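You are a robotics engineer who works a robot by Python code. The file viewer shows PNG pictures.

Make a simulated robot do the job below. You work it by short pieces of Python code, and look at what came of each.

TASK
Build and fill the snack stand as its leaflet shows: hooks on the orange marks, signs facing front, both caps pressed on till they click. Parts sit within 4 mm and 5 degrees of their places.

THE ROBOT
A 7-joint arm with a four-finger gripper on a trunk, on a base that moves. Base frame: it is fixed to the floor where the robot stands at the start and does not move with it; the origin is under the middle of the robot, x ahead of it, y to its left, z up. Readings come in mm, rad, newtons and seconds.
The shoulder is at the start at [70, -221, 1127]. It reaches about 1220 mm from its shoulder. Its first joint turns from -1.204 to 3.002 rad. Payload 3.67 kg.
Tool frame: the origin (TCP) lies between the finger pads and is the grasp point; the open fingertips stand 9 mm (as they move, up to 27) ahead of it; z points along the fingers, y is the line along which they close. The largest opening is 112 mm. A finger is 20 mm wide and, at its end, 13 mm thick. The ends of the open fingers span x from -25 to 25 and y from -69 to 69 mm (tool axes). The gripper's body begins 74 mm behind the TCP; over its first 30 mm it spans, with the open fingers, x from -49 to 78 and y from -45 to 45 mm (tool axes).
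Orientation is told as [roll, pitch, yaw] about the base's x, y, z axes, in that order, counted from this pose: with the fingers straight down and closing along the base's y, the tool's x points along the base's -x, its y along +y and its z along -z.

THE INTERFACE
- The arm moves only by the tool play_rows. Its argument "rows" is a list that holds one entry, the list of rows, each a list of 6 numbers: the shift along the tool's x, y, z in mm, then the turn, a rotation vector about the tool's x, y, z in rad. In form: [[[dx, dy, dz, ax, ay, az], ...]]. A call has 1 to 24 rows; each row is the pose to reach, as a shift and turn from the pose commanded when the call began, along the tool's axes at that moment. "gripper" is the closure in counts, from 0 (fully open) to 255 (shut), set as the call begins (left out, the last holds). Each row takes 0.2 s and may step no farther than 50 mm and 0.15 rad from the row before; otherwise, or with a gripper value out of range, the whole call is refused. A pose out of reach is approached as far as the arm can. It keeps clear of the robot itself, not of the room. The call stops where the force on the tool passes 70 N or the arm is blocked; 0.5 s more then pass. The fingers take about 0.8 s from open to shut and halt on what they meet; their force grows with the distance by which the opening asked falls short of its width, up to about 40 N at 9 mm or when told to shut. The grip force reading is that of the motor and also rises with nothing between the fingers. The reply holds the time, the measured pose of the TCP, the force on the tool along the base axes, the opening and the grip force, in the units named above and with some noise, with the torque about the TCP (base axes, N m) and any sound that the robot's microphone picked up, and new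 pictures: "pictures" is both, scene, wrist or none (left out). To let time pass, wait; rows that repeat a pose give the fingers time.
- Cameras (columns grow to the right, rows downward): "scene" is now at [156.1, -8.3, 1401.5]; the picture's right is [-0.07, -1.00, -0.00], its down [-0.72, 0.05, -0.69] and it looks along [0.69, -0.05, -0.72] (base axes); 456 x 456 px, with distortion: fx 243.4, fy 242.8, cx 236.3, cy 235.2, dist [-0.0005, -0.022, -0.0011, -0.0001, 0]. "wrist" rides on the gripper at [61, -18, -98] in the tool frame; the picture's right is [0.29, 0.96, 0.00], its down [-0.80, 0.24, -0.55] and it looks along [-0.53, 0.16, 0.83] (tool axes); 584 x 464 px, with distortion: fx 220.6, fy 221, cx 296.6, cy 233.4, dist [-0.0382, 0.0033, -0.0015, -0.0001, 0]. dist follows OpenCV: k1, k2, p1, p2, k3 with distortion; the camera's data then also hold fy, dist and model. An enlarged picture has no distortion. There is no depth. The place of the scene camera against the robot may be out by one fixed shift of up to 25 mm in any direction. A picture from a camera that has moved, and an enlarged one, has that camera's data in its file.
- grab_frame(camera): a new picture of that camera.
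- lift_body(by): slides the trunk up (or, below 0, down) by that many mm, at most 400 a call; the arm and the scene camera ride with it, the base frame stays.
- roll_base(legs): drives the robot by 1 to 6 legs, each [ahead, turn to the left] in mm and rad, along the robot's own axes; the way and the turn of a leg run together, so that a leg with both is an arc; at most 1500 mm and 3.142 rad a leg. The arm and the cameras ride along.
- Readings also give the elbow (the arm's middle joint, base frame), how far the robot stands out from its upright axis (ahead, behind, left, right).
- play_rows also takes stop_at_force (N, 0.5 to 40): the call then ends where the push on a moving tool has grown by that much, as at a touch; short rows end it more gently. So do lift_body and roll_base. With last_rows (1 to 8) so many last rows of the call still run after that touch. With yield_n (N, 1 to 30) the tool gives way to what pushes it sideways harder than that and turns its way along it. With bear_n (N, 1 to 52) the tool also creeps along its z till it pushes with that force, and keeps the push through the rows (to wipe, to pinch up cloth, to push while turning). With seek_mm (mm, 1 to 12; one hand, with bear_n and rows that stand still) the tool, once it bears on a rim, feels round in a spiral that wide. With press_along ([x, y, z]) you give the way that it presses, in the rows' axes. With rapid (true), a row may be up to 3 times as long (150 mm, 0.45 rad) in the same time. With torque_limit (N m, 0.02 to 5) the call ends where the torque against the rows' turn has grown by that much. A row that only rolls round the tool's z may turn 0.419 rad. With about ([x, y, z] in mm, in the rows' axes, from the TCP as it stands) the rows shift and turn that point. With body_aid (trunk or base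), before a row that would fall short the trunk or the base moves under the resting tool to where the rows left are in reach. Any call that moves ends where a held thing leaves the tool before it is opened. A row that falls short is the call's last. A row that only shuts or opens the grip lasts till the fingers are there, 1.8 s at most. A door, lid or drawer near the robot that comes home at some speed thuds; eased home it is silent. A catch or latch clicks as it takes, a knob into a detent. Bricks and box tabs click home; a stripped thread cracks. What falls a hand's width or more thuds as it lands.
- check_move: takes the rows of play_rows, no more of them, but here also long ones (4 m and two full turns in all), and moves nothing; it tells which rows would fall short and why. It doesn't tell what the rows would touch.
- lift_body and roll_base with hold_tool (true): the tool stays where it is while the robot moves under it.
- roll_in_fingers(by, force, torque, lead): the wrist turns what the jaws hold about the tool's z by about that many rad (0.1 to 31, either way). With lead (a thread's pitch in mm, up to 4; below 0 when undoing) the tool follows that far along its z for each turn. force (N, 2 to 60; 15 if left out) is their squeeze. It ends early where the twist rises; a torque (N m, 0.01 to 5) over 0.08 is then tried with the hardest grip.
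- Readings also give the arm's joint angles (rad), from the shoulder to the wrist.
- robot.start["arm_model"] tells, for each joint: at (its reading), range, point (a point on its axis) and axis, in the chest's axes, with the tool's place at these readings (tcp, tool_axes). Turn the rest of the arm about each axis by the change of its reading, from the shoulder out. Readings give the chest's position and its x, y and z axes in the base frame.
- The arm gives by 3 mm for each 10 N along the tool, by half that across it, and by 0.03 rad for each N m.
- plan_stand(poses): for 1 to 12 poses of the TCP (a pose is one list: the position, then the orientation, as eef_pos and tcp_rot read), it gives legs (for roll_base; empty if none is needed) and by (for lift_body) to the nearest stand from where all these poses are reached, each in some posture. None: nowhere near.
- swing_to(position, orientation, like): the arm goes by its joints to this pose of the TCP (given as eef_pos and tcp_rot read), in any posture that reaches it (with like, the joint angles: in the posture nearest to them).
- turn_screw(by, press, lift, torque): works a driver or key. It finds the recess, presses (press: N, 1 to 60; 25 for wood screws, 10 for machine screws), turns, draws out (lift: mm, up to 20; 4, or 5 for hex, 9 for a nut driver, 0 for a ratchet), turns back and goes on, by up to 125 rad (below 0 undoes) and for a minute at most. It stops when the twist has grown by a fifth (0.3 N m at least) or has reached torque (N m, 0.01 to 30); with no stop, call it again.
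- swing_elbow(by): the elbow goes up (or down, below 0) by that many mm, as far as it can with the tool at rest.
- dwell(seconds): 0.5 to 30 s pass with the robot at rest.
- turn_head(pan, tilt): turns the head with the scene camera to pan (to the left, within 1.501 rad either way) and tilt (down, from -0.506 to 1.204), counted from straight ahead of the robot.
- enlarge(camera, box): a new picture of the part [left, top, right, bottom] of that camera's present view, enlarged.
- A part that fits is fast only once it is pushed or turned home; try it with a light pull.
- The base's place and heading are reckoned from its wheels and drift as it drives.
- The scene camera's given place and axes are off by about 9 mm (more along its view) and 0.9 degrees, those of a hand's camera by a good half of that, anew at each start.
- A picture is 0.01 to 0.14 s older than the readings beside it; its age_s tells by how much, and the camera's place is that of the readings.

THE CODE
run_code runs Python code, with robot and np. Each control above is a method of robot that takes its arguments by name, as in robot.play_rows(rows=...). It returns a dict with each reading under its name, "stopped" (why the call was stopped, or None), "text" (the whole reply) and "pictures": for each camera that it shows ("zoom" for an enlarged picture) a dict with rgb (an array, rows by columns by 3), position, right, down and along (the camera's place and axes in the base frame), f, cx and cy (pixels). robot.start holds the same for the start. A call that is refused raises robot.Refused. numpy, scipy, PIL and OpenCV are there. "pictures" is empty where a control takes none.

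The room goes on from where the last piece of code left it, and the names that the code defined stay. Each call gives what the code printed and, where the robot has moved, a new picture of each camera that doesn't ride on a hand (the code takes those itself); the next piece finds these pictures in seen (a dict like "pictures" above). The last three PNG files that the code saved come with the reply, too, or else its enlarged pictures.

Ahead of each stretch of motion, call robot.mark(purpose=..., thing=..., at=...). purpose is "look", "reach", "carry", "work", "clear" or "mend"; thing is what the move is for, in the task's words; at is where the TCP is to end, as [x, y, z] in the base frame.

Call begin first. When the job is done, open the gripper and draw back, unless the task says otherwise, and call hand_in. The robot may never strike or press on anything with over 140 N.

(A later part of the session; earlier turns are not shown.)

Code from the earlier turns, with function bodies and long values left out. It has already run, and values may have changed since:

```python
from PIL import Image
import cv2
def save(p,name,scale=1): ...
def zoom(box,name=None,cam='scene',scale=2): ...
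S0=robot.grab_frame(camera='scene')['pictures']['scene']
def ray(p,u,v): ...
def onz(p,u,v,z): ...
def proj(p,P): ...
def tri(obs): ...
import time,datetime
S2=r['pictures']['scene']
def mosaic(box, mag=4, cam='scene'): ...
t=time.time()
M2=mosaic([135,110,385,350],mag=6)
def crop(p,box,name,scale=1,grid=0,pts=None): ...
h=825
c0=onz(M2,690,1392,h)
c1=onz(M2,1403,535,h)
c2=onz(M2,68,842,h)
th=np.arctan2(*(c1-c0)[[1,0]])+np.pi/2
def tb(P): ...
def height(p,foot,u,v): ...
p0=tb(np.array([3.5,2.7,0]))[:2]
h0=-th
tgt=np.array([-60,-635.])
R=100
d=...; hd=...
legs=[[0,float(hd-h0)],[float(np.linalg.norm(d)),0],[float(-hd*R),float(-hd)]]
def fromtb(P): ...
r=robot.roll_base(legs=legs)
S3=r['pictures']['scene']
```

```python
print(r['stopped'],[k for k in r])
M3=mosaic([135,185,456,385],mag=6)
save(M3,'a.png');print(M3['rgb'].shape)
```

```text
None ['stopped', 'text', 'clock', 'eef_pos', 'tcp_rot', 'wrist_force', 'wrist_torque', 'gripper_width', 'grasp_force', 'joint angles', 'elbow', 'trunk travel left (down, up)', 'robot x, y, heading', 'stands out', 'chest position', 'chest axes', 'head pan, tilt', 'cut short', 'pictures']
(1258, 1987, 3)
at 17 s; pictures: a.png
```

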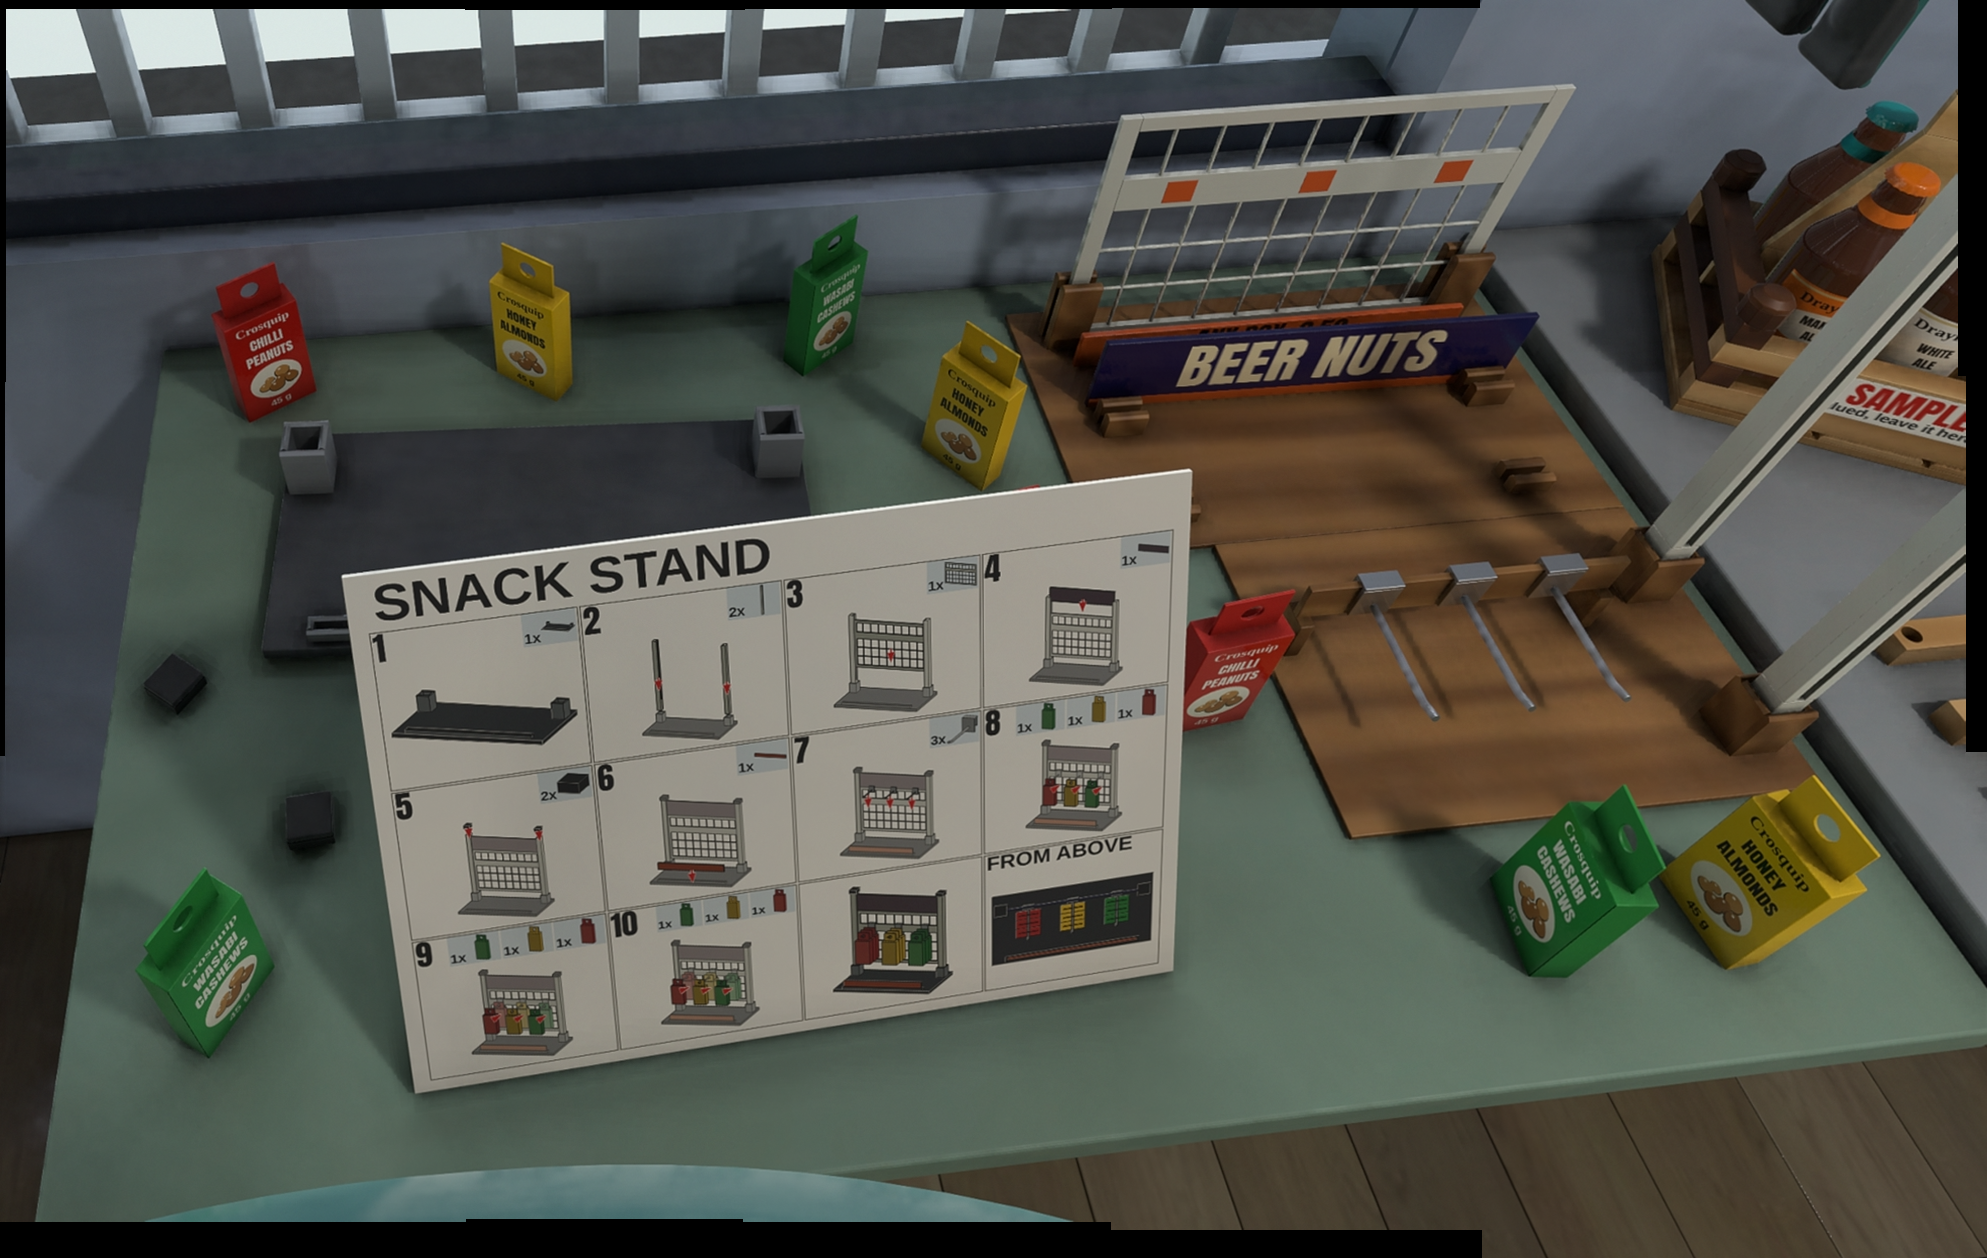

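```python
crop(M3,[800,820,1180,1030],'a.png',4)
crop(M3,[580,540,1180,900],'b.png',2.6)
W3raw=robot.grab_frame(camera='wrist')['pictures']['wrist']
print({k:v for k,v in W3raw.items() if k!='rgb'})
W3=mosaic([0,0,584,464],mag=3,cam='wrist');save(W3,'c.png');print(W3['rgb'].shape)
print(r['cut short'])
R3=r
```

```text
{'position': array([1067.7, -562.4, 1460. ]), 'right': array([-0.869,  0.494,  0.001]), 'down': array([0.412, 0.724, 0.553]), 'along': array([ 0.273,  0.482, -0.833]), 'f': 220.6, 'cx': 296.6, 'cy': 233.4, 'fy': 221.0, 'dist': array([-0.038,  0.003, -0.002, -0.   ,  0.   ]), 'model': 'radial', 'age_s': 0.098}
(1534, 1945, 3)
leg 3
at 17 s; pictures: a.png, b.png, c.png
```

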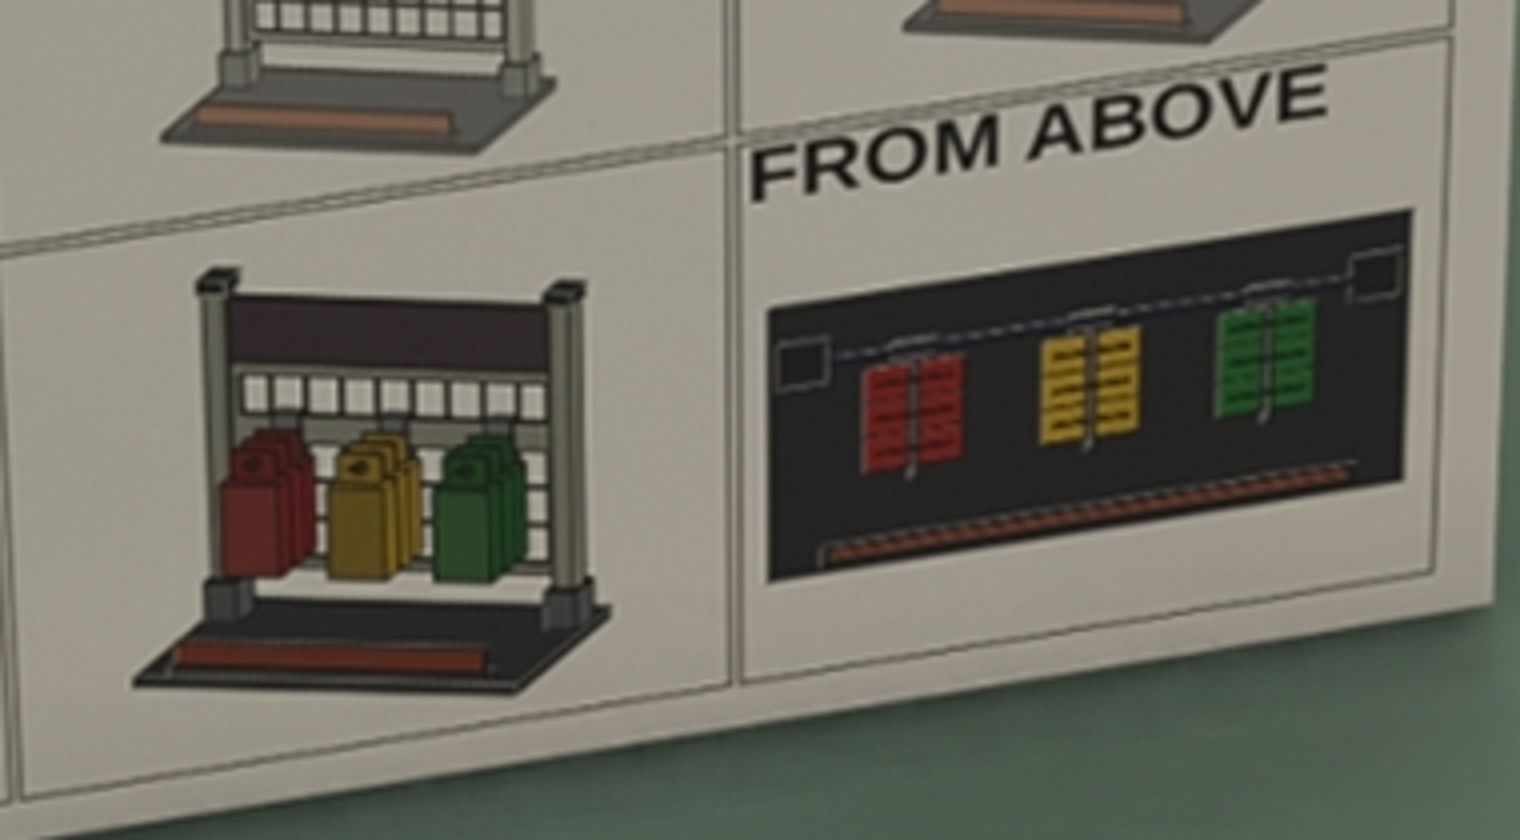

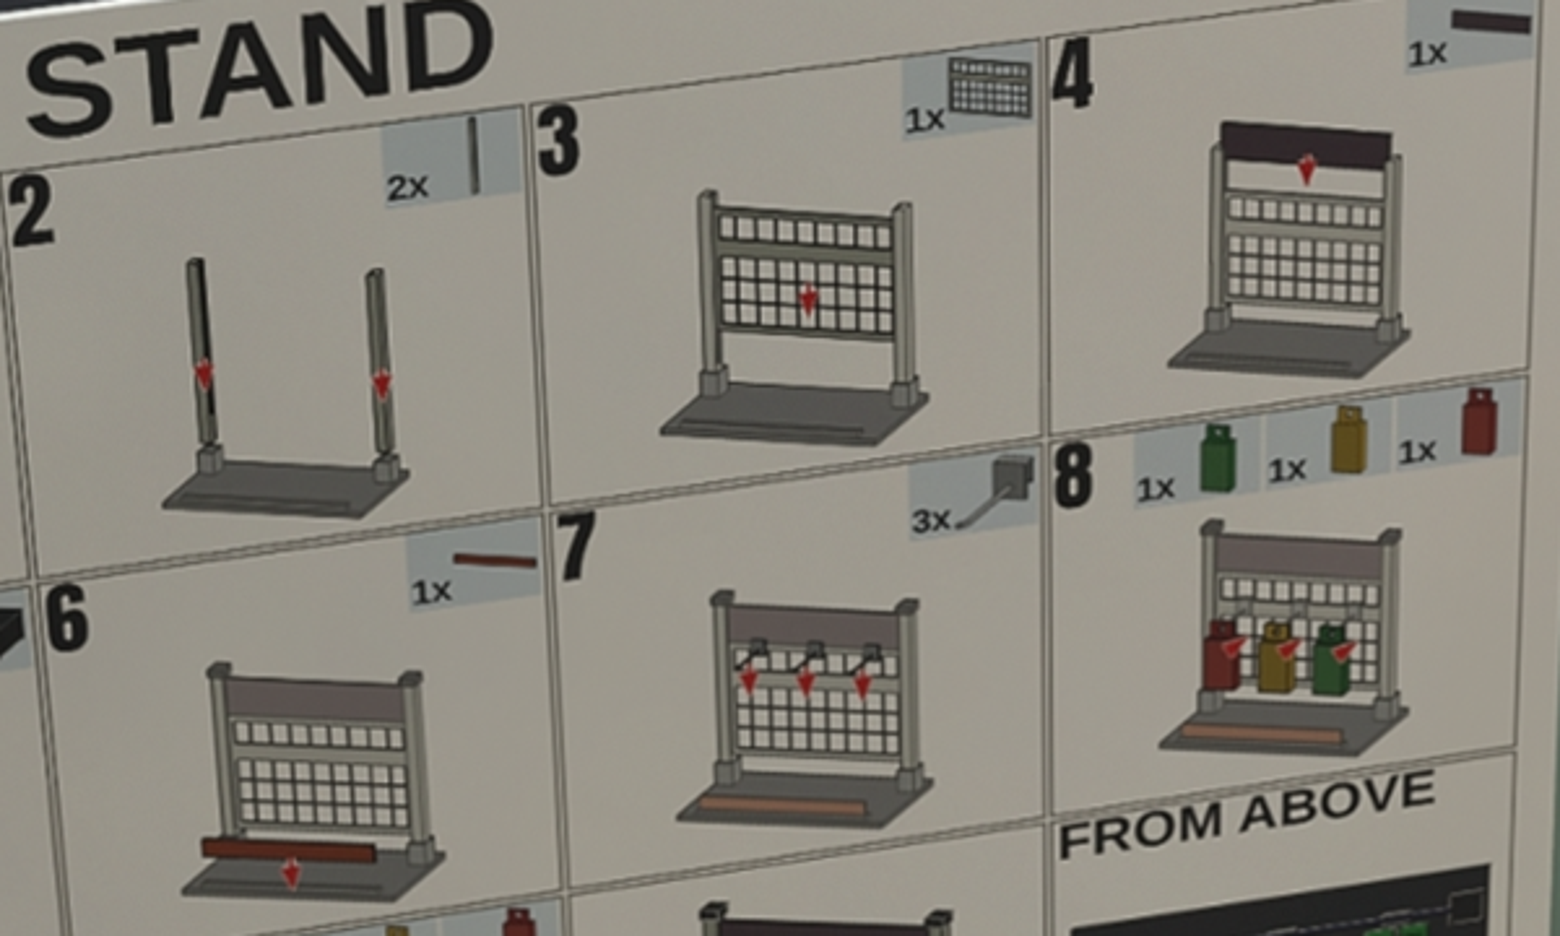

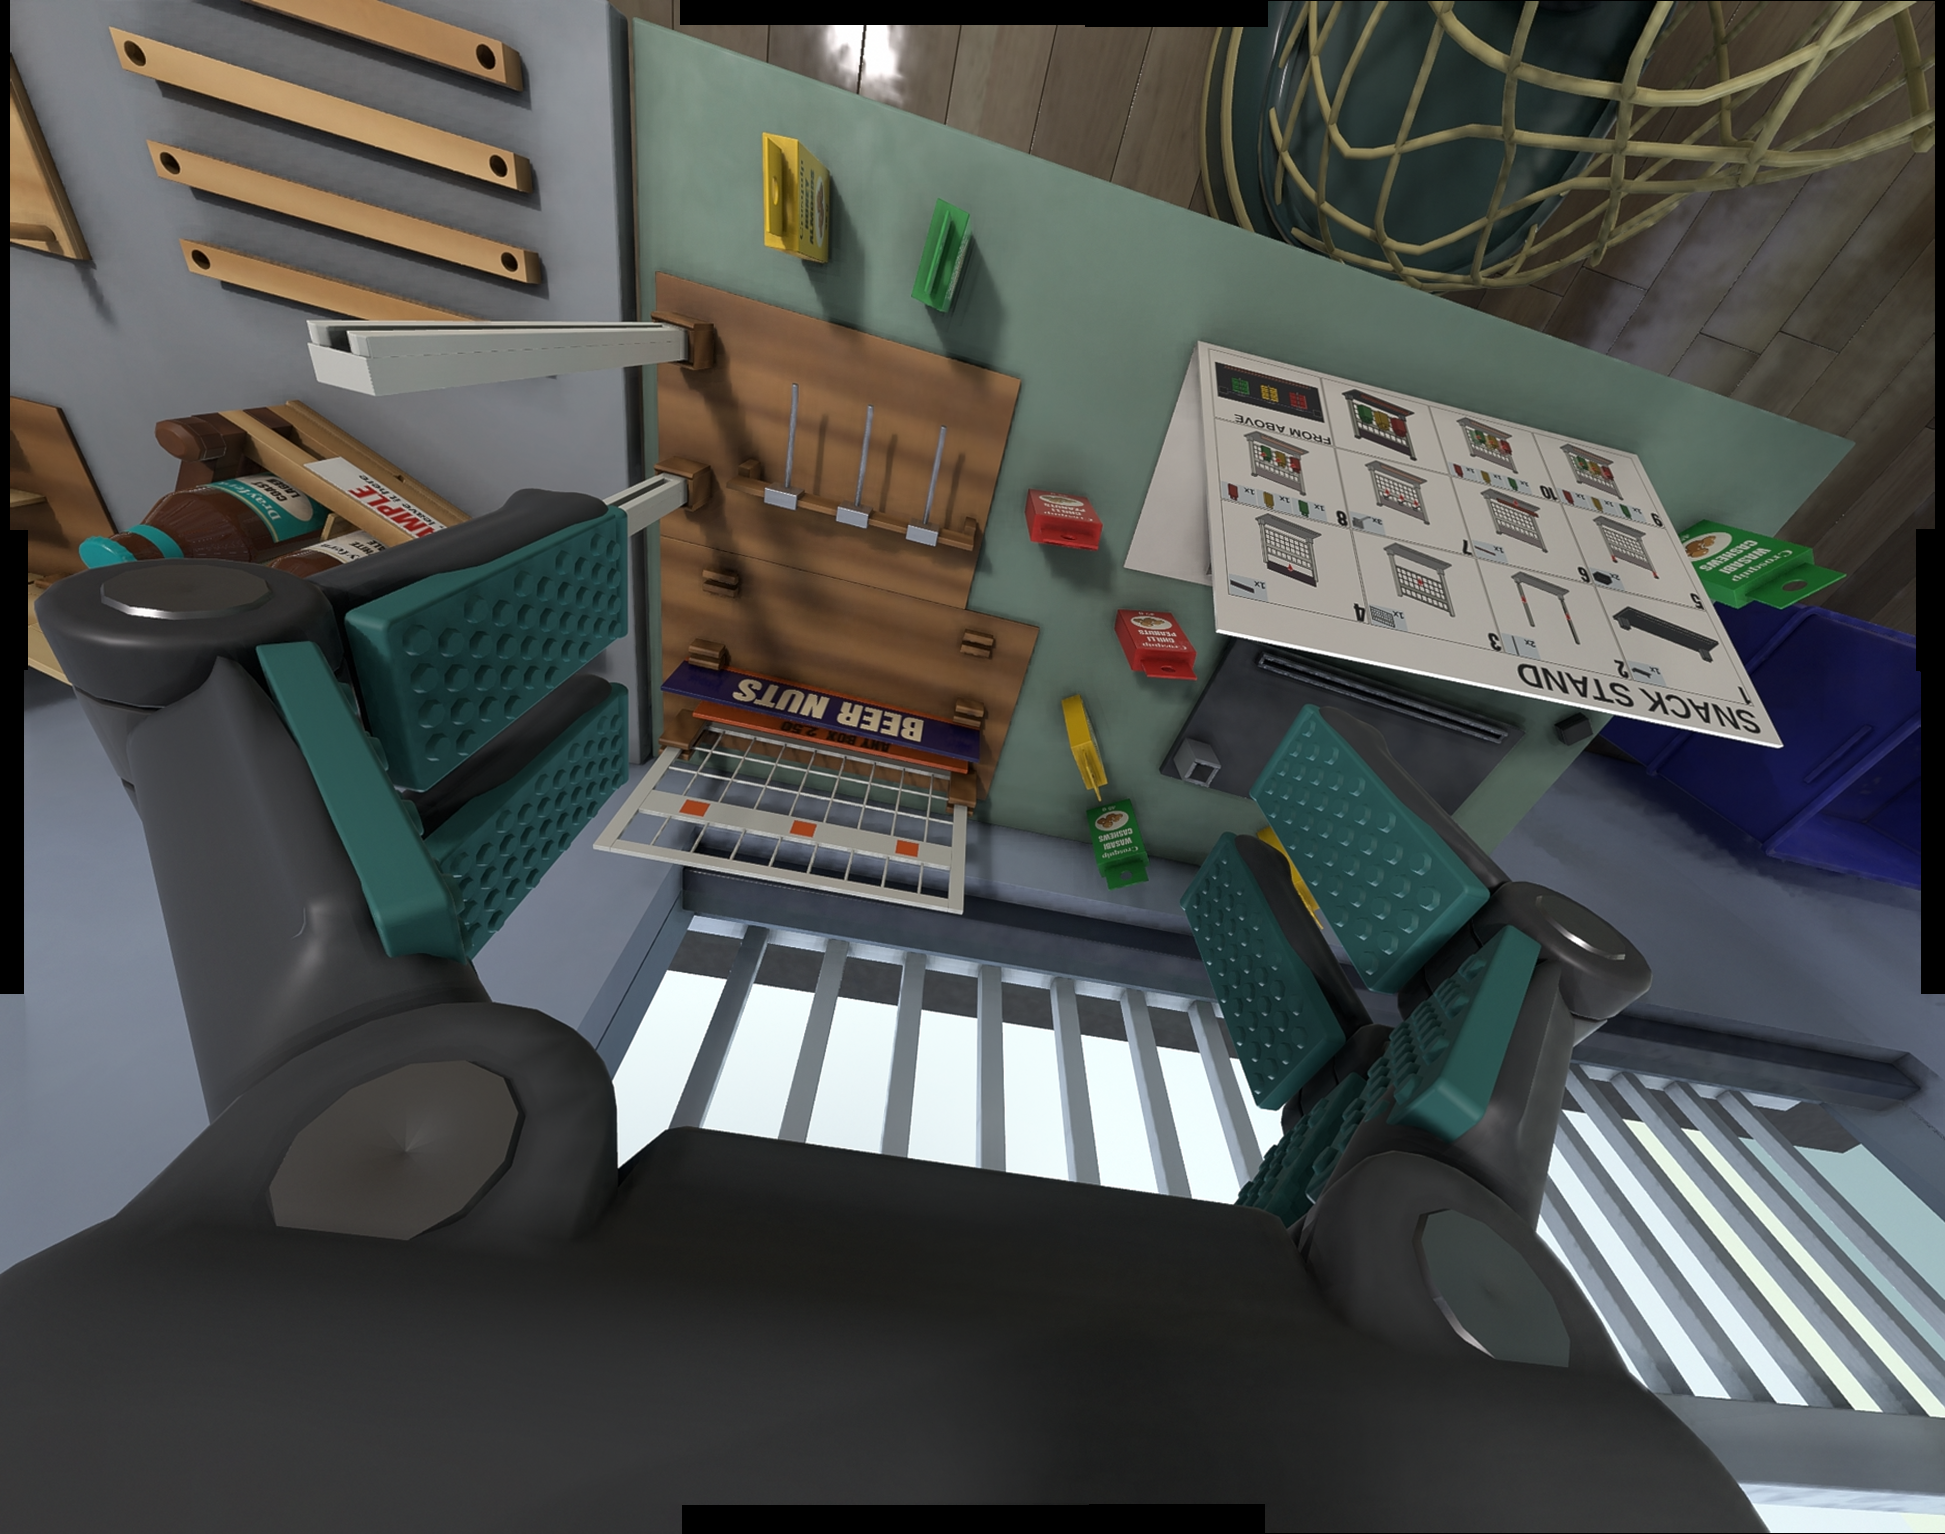

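```python
robot.mark(purpose='look',thing='posts and stand base',at=R3['eef_pos'])
r=robot.turn_head(pan=-0.42,tilt=0.75)
R4=r
print(r['text'])
M4=mosaic([55,120,420,400],mag=6)
save(M4,'a.png');print(M4['rgb'].shape)
```

```text
clock: 18.4
eef_pos: [1102.4, -506.9, 1362.7]
tcp_rot: [0.001, -0.001, 0.762]
wrist_force: [-0.8, -0.7, -0.5]
wrist_torque: [-0.03, 0.02, -0.02]
gripper_width: 111.8
grasp_force: 0.0
joint angles: [2.96, 0.152, -0.513, 2.089, -0.056, -0.82, -0.494]
elbow: [737.4, -603.9, 1884.3]
trunk travel left (down, up): [-835.0, 5.0]
robot x, y, heading: [378.1, -506.8, 0.763]
stands out: [593.0, 280.0, 300.0, 576.0]
chest position: [377.4, -508.7, 1386.4]
chest axes: [[0.7235, 0.6903, -0.0002], [-0.6903, 0.7235, 0.0004], [0.0004, -0.0002, 1.0]]
head pan, tilt: [-0.422, 0.749]
(1726, 2253, 3)
at 18 s; pictures: scene
```

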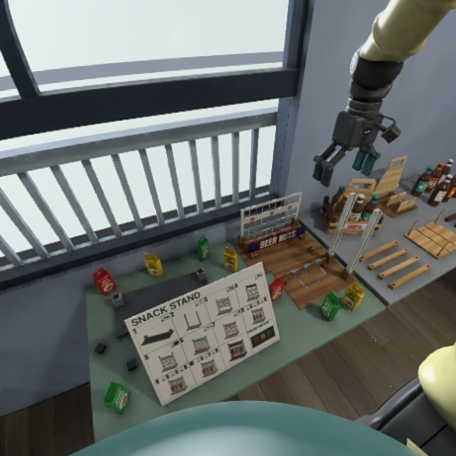

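```python
crop(M4,[1500,150,2253,1200],'a.png',1.3,grid=50)
G4=mosaic([295,60,420,200],mag=6);save(G4,'b.png',1.5)
W4=mosaic([0,0,584,400],mag=6,cam='wrist');print(W4['rgb'].shape)
crop(W4,[500,850,1400,2000],'c.png',1.2,grid=50)
rs=[robot.grab_frame(camera='wrist') for i in range(5)]
print(rs[0].keys())
for q in rs: print(q['pictures']['wrist']['position'],q['pictures']['wrist']['along'],q.get('eef_pos'),q.get('tcp_rot'))
print(W4['position'],W4['along'].tolist())
```

```text
(2633, 3846, 3)
dict_keys(['stopped', 'text', 'taken', 'pictures'])
[1068.8 -561.9 1460.7] [ 0.271  0.482 -0.833] None None
[1068.8 -561.9 1460.7] [ 0.271  0.482 -0.833] None None
[1068.8 -561.9 1460.7] [ 0.271  0.482 -0.833] None None
[1068.8 -561.9 1460.7] [ 0.271  0.482 -0.833] None None
[1068.8 -561.9 1460.7] [ 0.271  0.482 -0.833] None None
[1068.8 -561.9 1460.7] [0.2714, 0.482, -0.8331]
at 18 s; pictures: a.png, b.png, c.png
```

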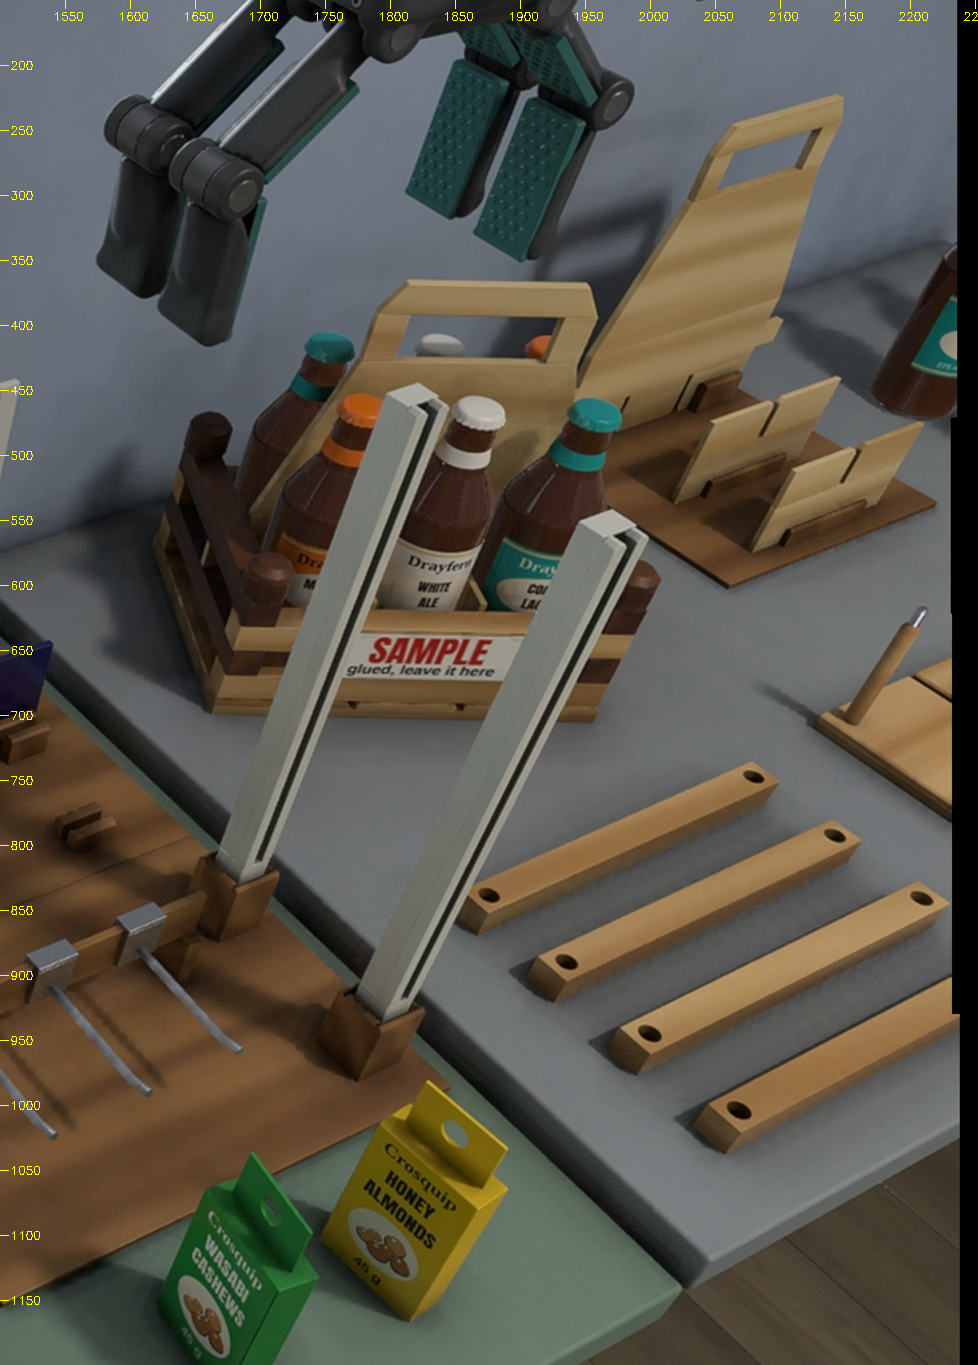

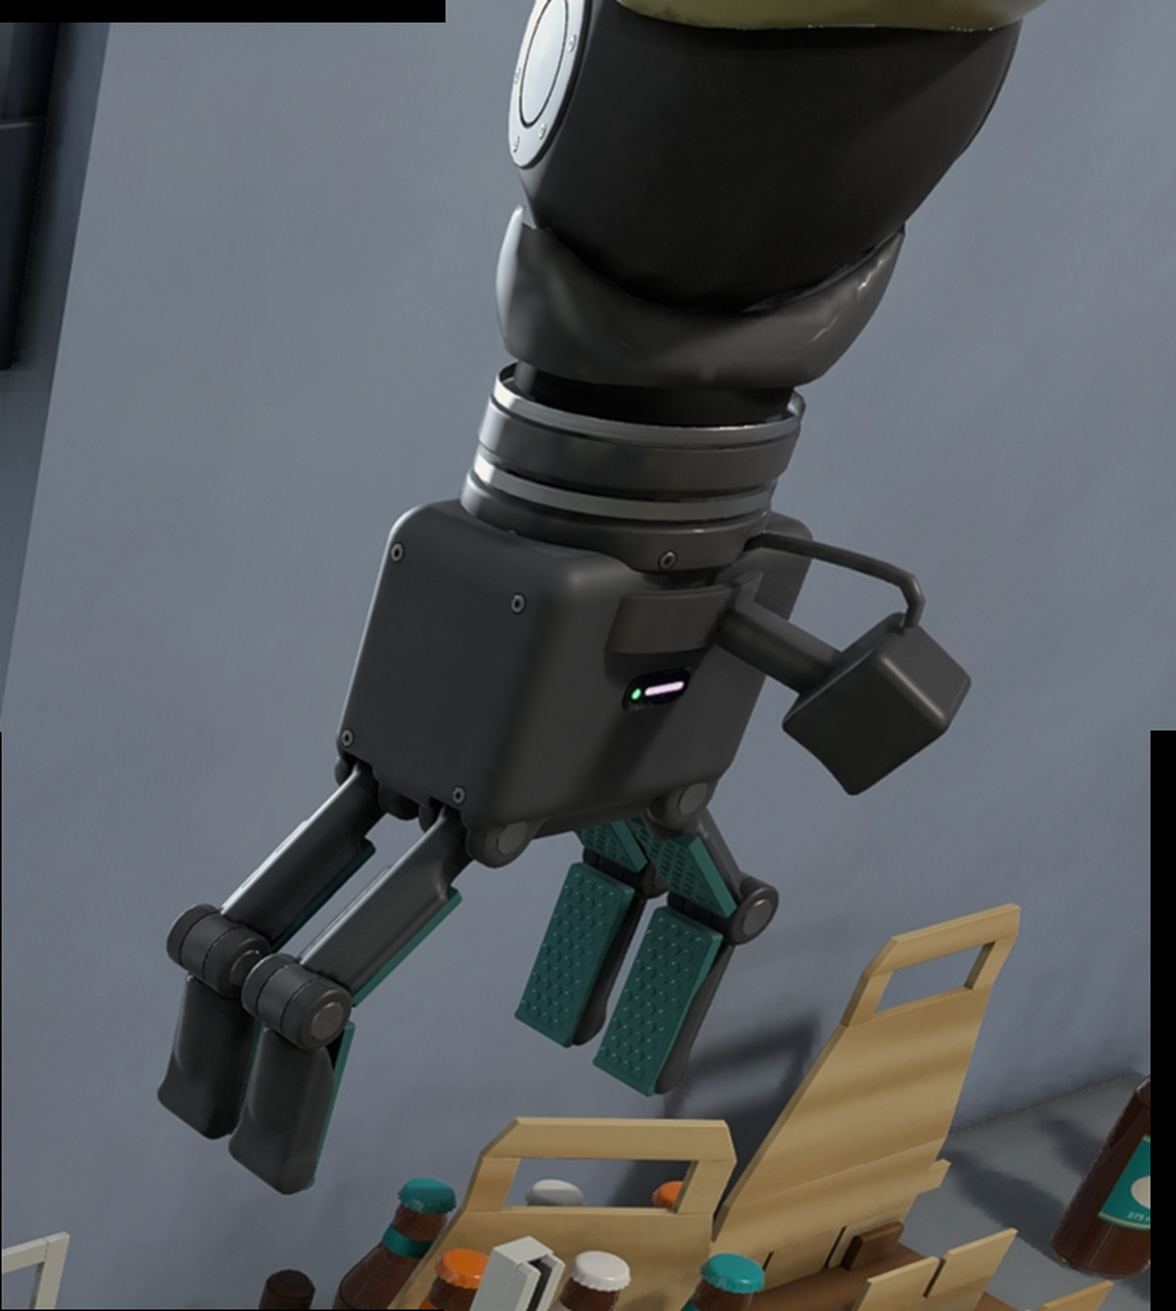

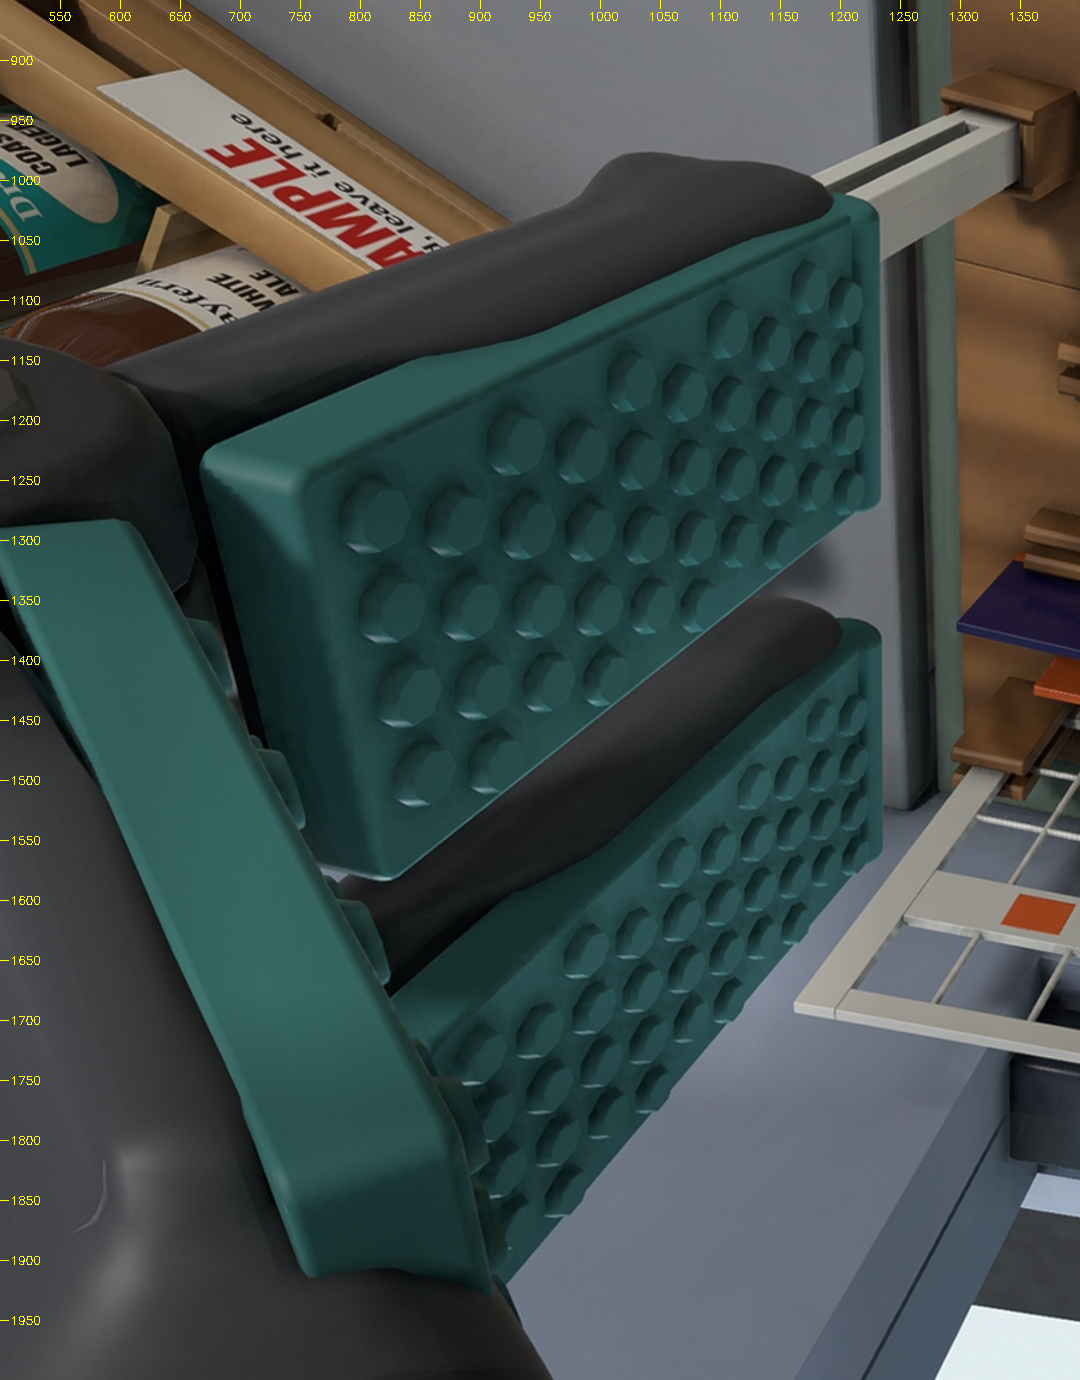

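```python
from scipy.spatial.transform import Rotation as Ro
from scipy.optimize import least_squares
RT=Ro.from_euler('z',th).as_matrix()   # table frame -> base frame
R0=np.diag([-1.,1,-1])
def rotm(rpy): return Ro.from_euler('xyz',rpy).as_matrix()@R0
def pose_of(r): return RT.T@np.array(r['eef_pos'],float), RT.T@rotm(r['tcp_rot'])
def camRt(p):
    R=np.stack([p['right'],p['down'],p['along']],1).astype(float); u,s,vt=np.linalg.svd(R); return RT.T@u@vt, RT.T@np.array(p['position'],float)
for rr,W in ((R3,W3),(R4,W4)):
    p,R=pose_of(rr);Rc,pc=camRt(W); print(p,R.T@(pc-p),(R.T@Rc).T.round(4).tolist())
print(R4['eef_pos'],R4['tcp_rot'])
sift=cv2.SIFT_create(nfeatures=20000,contrastThreshold=0.02)
def feats(p,mask=None):
    if 'kp' not in p:
        g=cv2.cvtColor(p['rgb'],cv2.COLOR_RGB2GRAY)
        k,d=sift.detectAndCompute(g,mask); p['kp']=np.array([q.pt for q in k])-0.25; p['de']=d
    return p['kp'],p['de']
def match(a,b,ratio=0.75):
    ka,da=feats(a);kb,db=feats(b)
    m=cv2.BFMatcher().knnMatch(da,db,k=2)
    ij=np.array([(x.queryIdx,x.trainIdx) for x,y in m if x.distance<ratio*y.distance])
    return ka[ij[:,0]],kb[ij[:,1]]
def nrm(p,uv): return (np.array(uv,float)-[p['cx'],p['cy']])/p['f']
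a,b=match(W3,W4);d=(nrm(W4,b)-nrm(W3,a))*1000
ok=np.linalg.norm(d,axis=1)<5
print(ok.sum(),np.median(d[ok&(a[:,1]<700)&(a[:,0]>650)],0),np.median(d[ok&(a[:,1]>550)&(a[:,0]<620)&(a[:,0]>350)],0))
crop(W4,[2300,1350,3200,2300],'a.png',1.4,grid=50)
crop(W4,[700,980,1300,1620],'b.png',2,grid=50)
```

```text
[  436.35 -1132.21  1362.8 ] [ 62.832 -15.972 -97.263] [[0.2874, 0.9578, -0.0015], [-0.7985, 0.2387, -0.5527], [-0.529, 0.1601, 0.8334]]
[  436.842 -1131.991  1362.7  ] [ 62.18  -16.496 -98.079] [[0.2885, 0.9575, -0.0015], [-0.7986, 0.2398, -0.5521], [-0.5282, 0.1605, 0.8338]]
[1102.4, -506.9, 1362.7] [0.001, -0.001, 0.762]
1458 [ 0.019 -2.432] [0.039 0.336]
at 18 s; pictures: a.png, b.png
```

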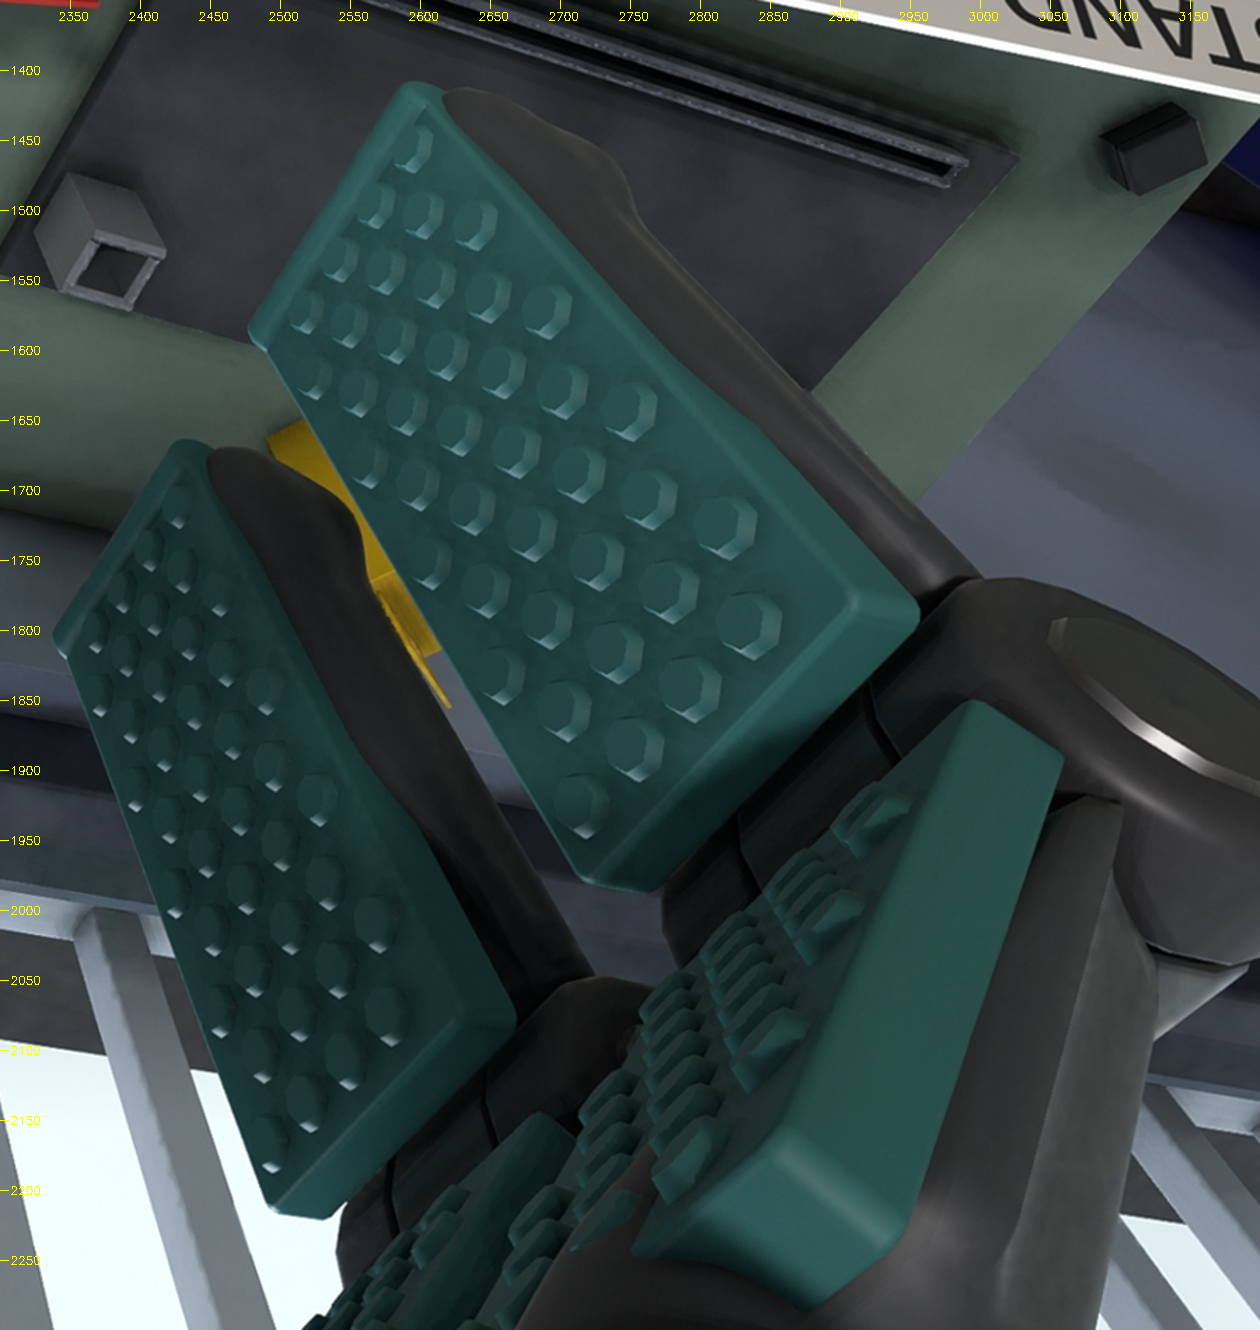

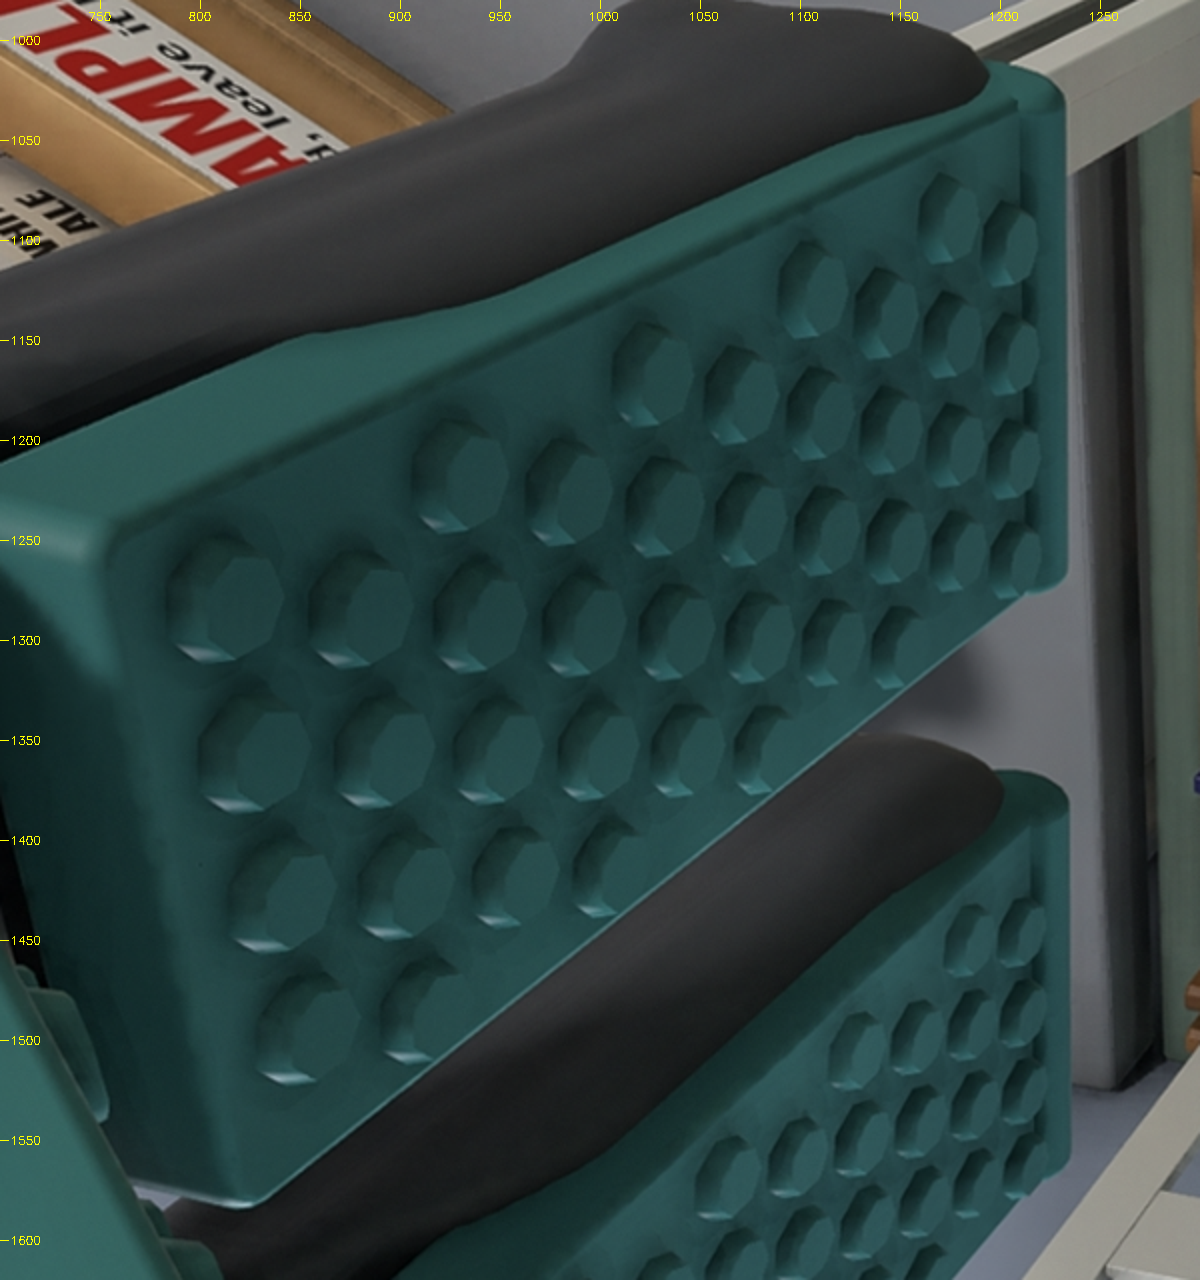

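```python
def cb(u,v): return (700+(u+.5)/2-.5,980+(v+.5)/2-.5)
def ca(u,v): return (2300+(u+.5)/1.4-.5,1350+(v+.5)/1.4-.5)
ob=[]  # side, finger, row, idx, u, v
def addrow(side,fg,j,L,f):
    off=(0.5*(j%2) if side<0 else 0.5*(1-j%2))
    for i,q in enumerate(L): ob.append((side,fg,j,i+off,*f(*q)))
Ln={0:[(238,596),(268,749),(295,890),(319,1024)],1:[(372,606),(395,746),(416,879)],2:[(470,473),(490,612),(508,744),(525,870)],3:[(578,490),(592,620),(607,745)],4:[(660,372),(673,505),(685,628),(695,747)],5:[(750,393),(757,517),(766,635)],6:[(820,288),(828,412),(834,527),(840,640)],7:[(892,312),(897,428),(902,540)],8:[(953,218),(958,333),(961,444),(963,550)],9:[(1016,243),(1017,353),(1018,459),(1019,560)]}
Lf={9:[(1025,932),(1026,1012),(1026,1089),(1027,1163)],8:[(972,940),(974,1023),(977,1101),(979,1180)],7:[(918,1036),(924,1119),(928,1199)],6:[(860,1050),(868,1135),(873,1218)],5:[(802,1155)],4:[(733,1175)]}
Rn={9:[(410,149),(372,205),(337,259),(302,311)],8:[(419,213),(381,270),(344,324),(310,376)],7:[(472,223),(429,282),(392,337),(354,391)],6:[(484,295),(443,354),(403,409),(365,463)],5:[(544,308),(499,368),(455,427),(415,483)],4:[(559,389),(513,448),(469,506),(427,561)],3:[(627,408),(576,471),(529,531),(484,588)],2:[(645,496),(593,558),(544,617),(498,673)],1:[(723,524),(666,588),(612,649),(562,708)],0:[(747,622),(688,686),(632,746),(579,802)]}
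Rf={0:[(384,1012),(343,1054),(305,1097),(267,1137)],1:[(374,921),(334,966),(295,1008),(258,1049)],2:[(324,878),(287,922),(251,964),(217,1006)],3:[(315,797)],9:[(176,503),(148,545),(121,587),(96,628)]}
for D,s,fg,f in ((Ln,-1,1,cb),(Lf,-1,-1,cb),(Rn,1,1,ca),(Rf,1,-1,ca)):
    for j,L in D.items(): addrow(s,fg,j,L,f)
ob=np.array(ob)
Rcn=np.array([[0.288,0.9577,-0.0015],[-0.7985,0.2392,-0.5524],[-0.5286,0.1603,0.8336]]).T;u,s,vt=np.linalg.svd(Rcn);Rcn=u@vt
def pj(p,Rc,pc,X):
    c=(np.atleast_2d(X)-pc)@Rc; return c[:,:2]/c[:,2:]*p['f']+[p['cx'],p['cy']]
def studs(x):
    px,pz,xc,tl=x[6:10]
    z=6+(ob[:,2]-9)*pz
    return np.stack([ob[:,1]*xc+(1.75-ob[:,3])*px,ob[:,0]*(55.9+tl*(z+10)),z],1)
def res(x): return (pj(W4,Ro.from_rotvec(x[3:6]).as_matrix()@Rcn,x[:3],studs(x))-ob[:,4:]).ravel()
o=least_squares(res,[61,-18,-98,0,0,0,4,4,15,0],loss='soft_l1')
print(o.x,np.degrees(o.x[3:6]),np.std(o.fun),np.abs(o.fun).max())
print(np.sqrt(np.diag(np.linalg.inv(o.jac.T@o.jac)))*np.std(o.fun))
xs=o.x;Rcw=Ro.from_rotvec(xs[3:6]).as_matrix()@Rcn;pcw=xs[:3].copy()
pts=[[x,s*55.9,z] for s in(-1,1) for x in(25,5,-5,-25) for z in (9,-35)]
crop(W4,[2300,1350,3200,2300],'a.png',1.2,pts=pj(W4,Rcw,pcw,np.vstack([studs(xs),pts])))
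crop(W4,[600,950,1350,1950],'b.png',1.2,pts=pj(W4,Rcw,pcw,np.vstack([studs(xs),pts])))
```

```text
[ 60.862 -12.688 -89.765  -0.005  -0.003   0.002   4.138   4.126  14.757  -0.026] [-0.296 -0.144  0.097] 0.744151434470487 2.213500070530472
[0.05  0.079 0.052 0.001 0.001 0.    0.007 0.005 0.011 0.001]
at 18 s; pictures: a.png, b.png
```

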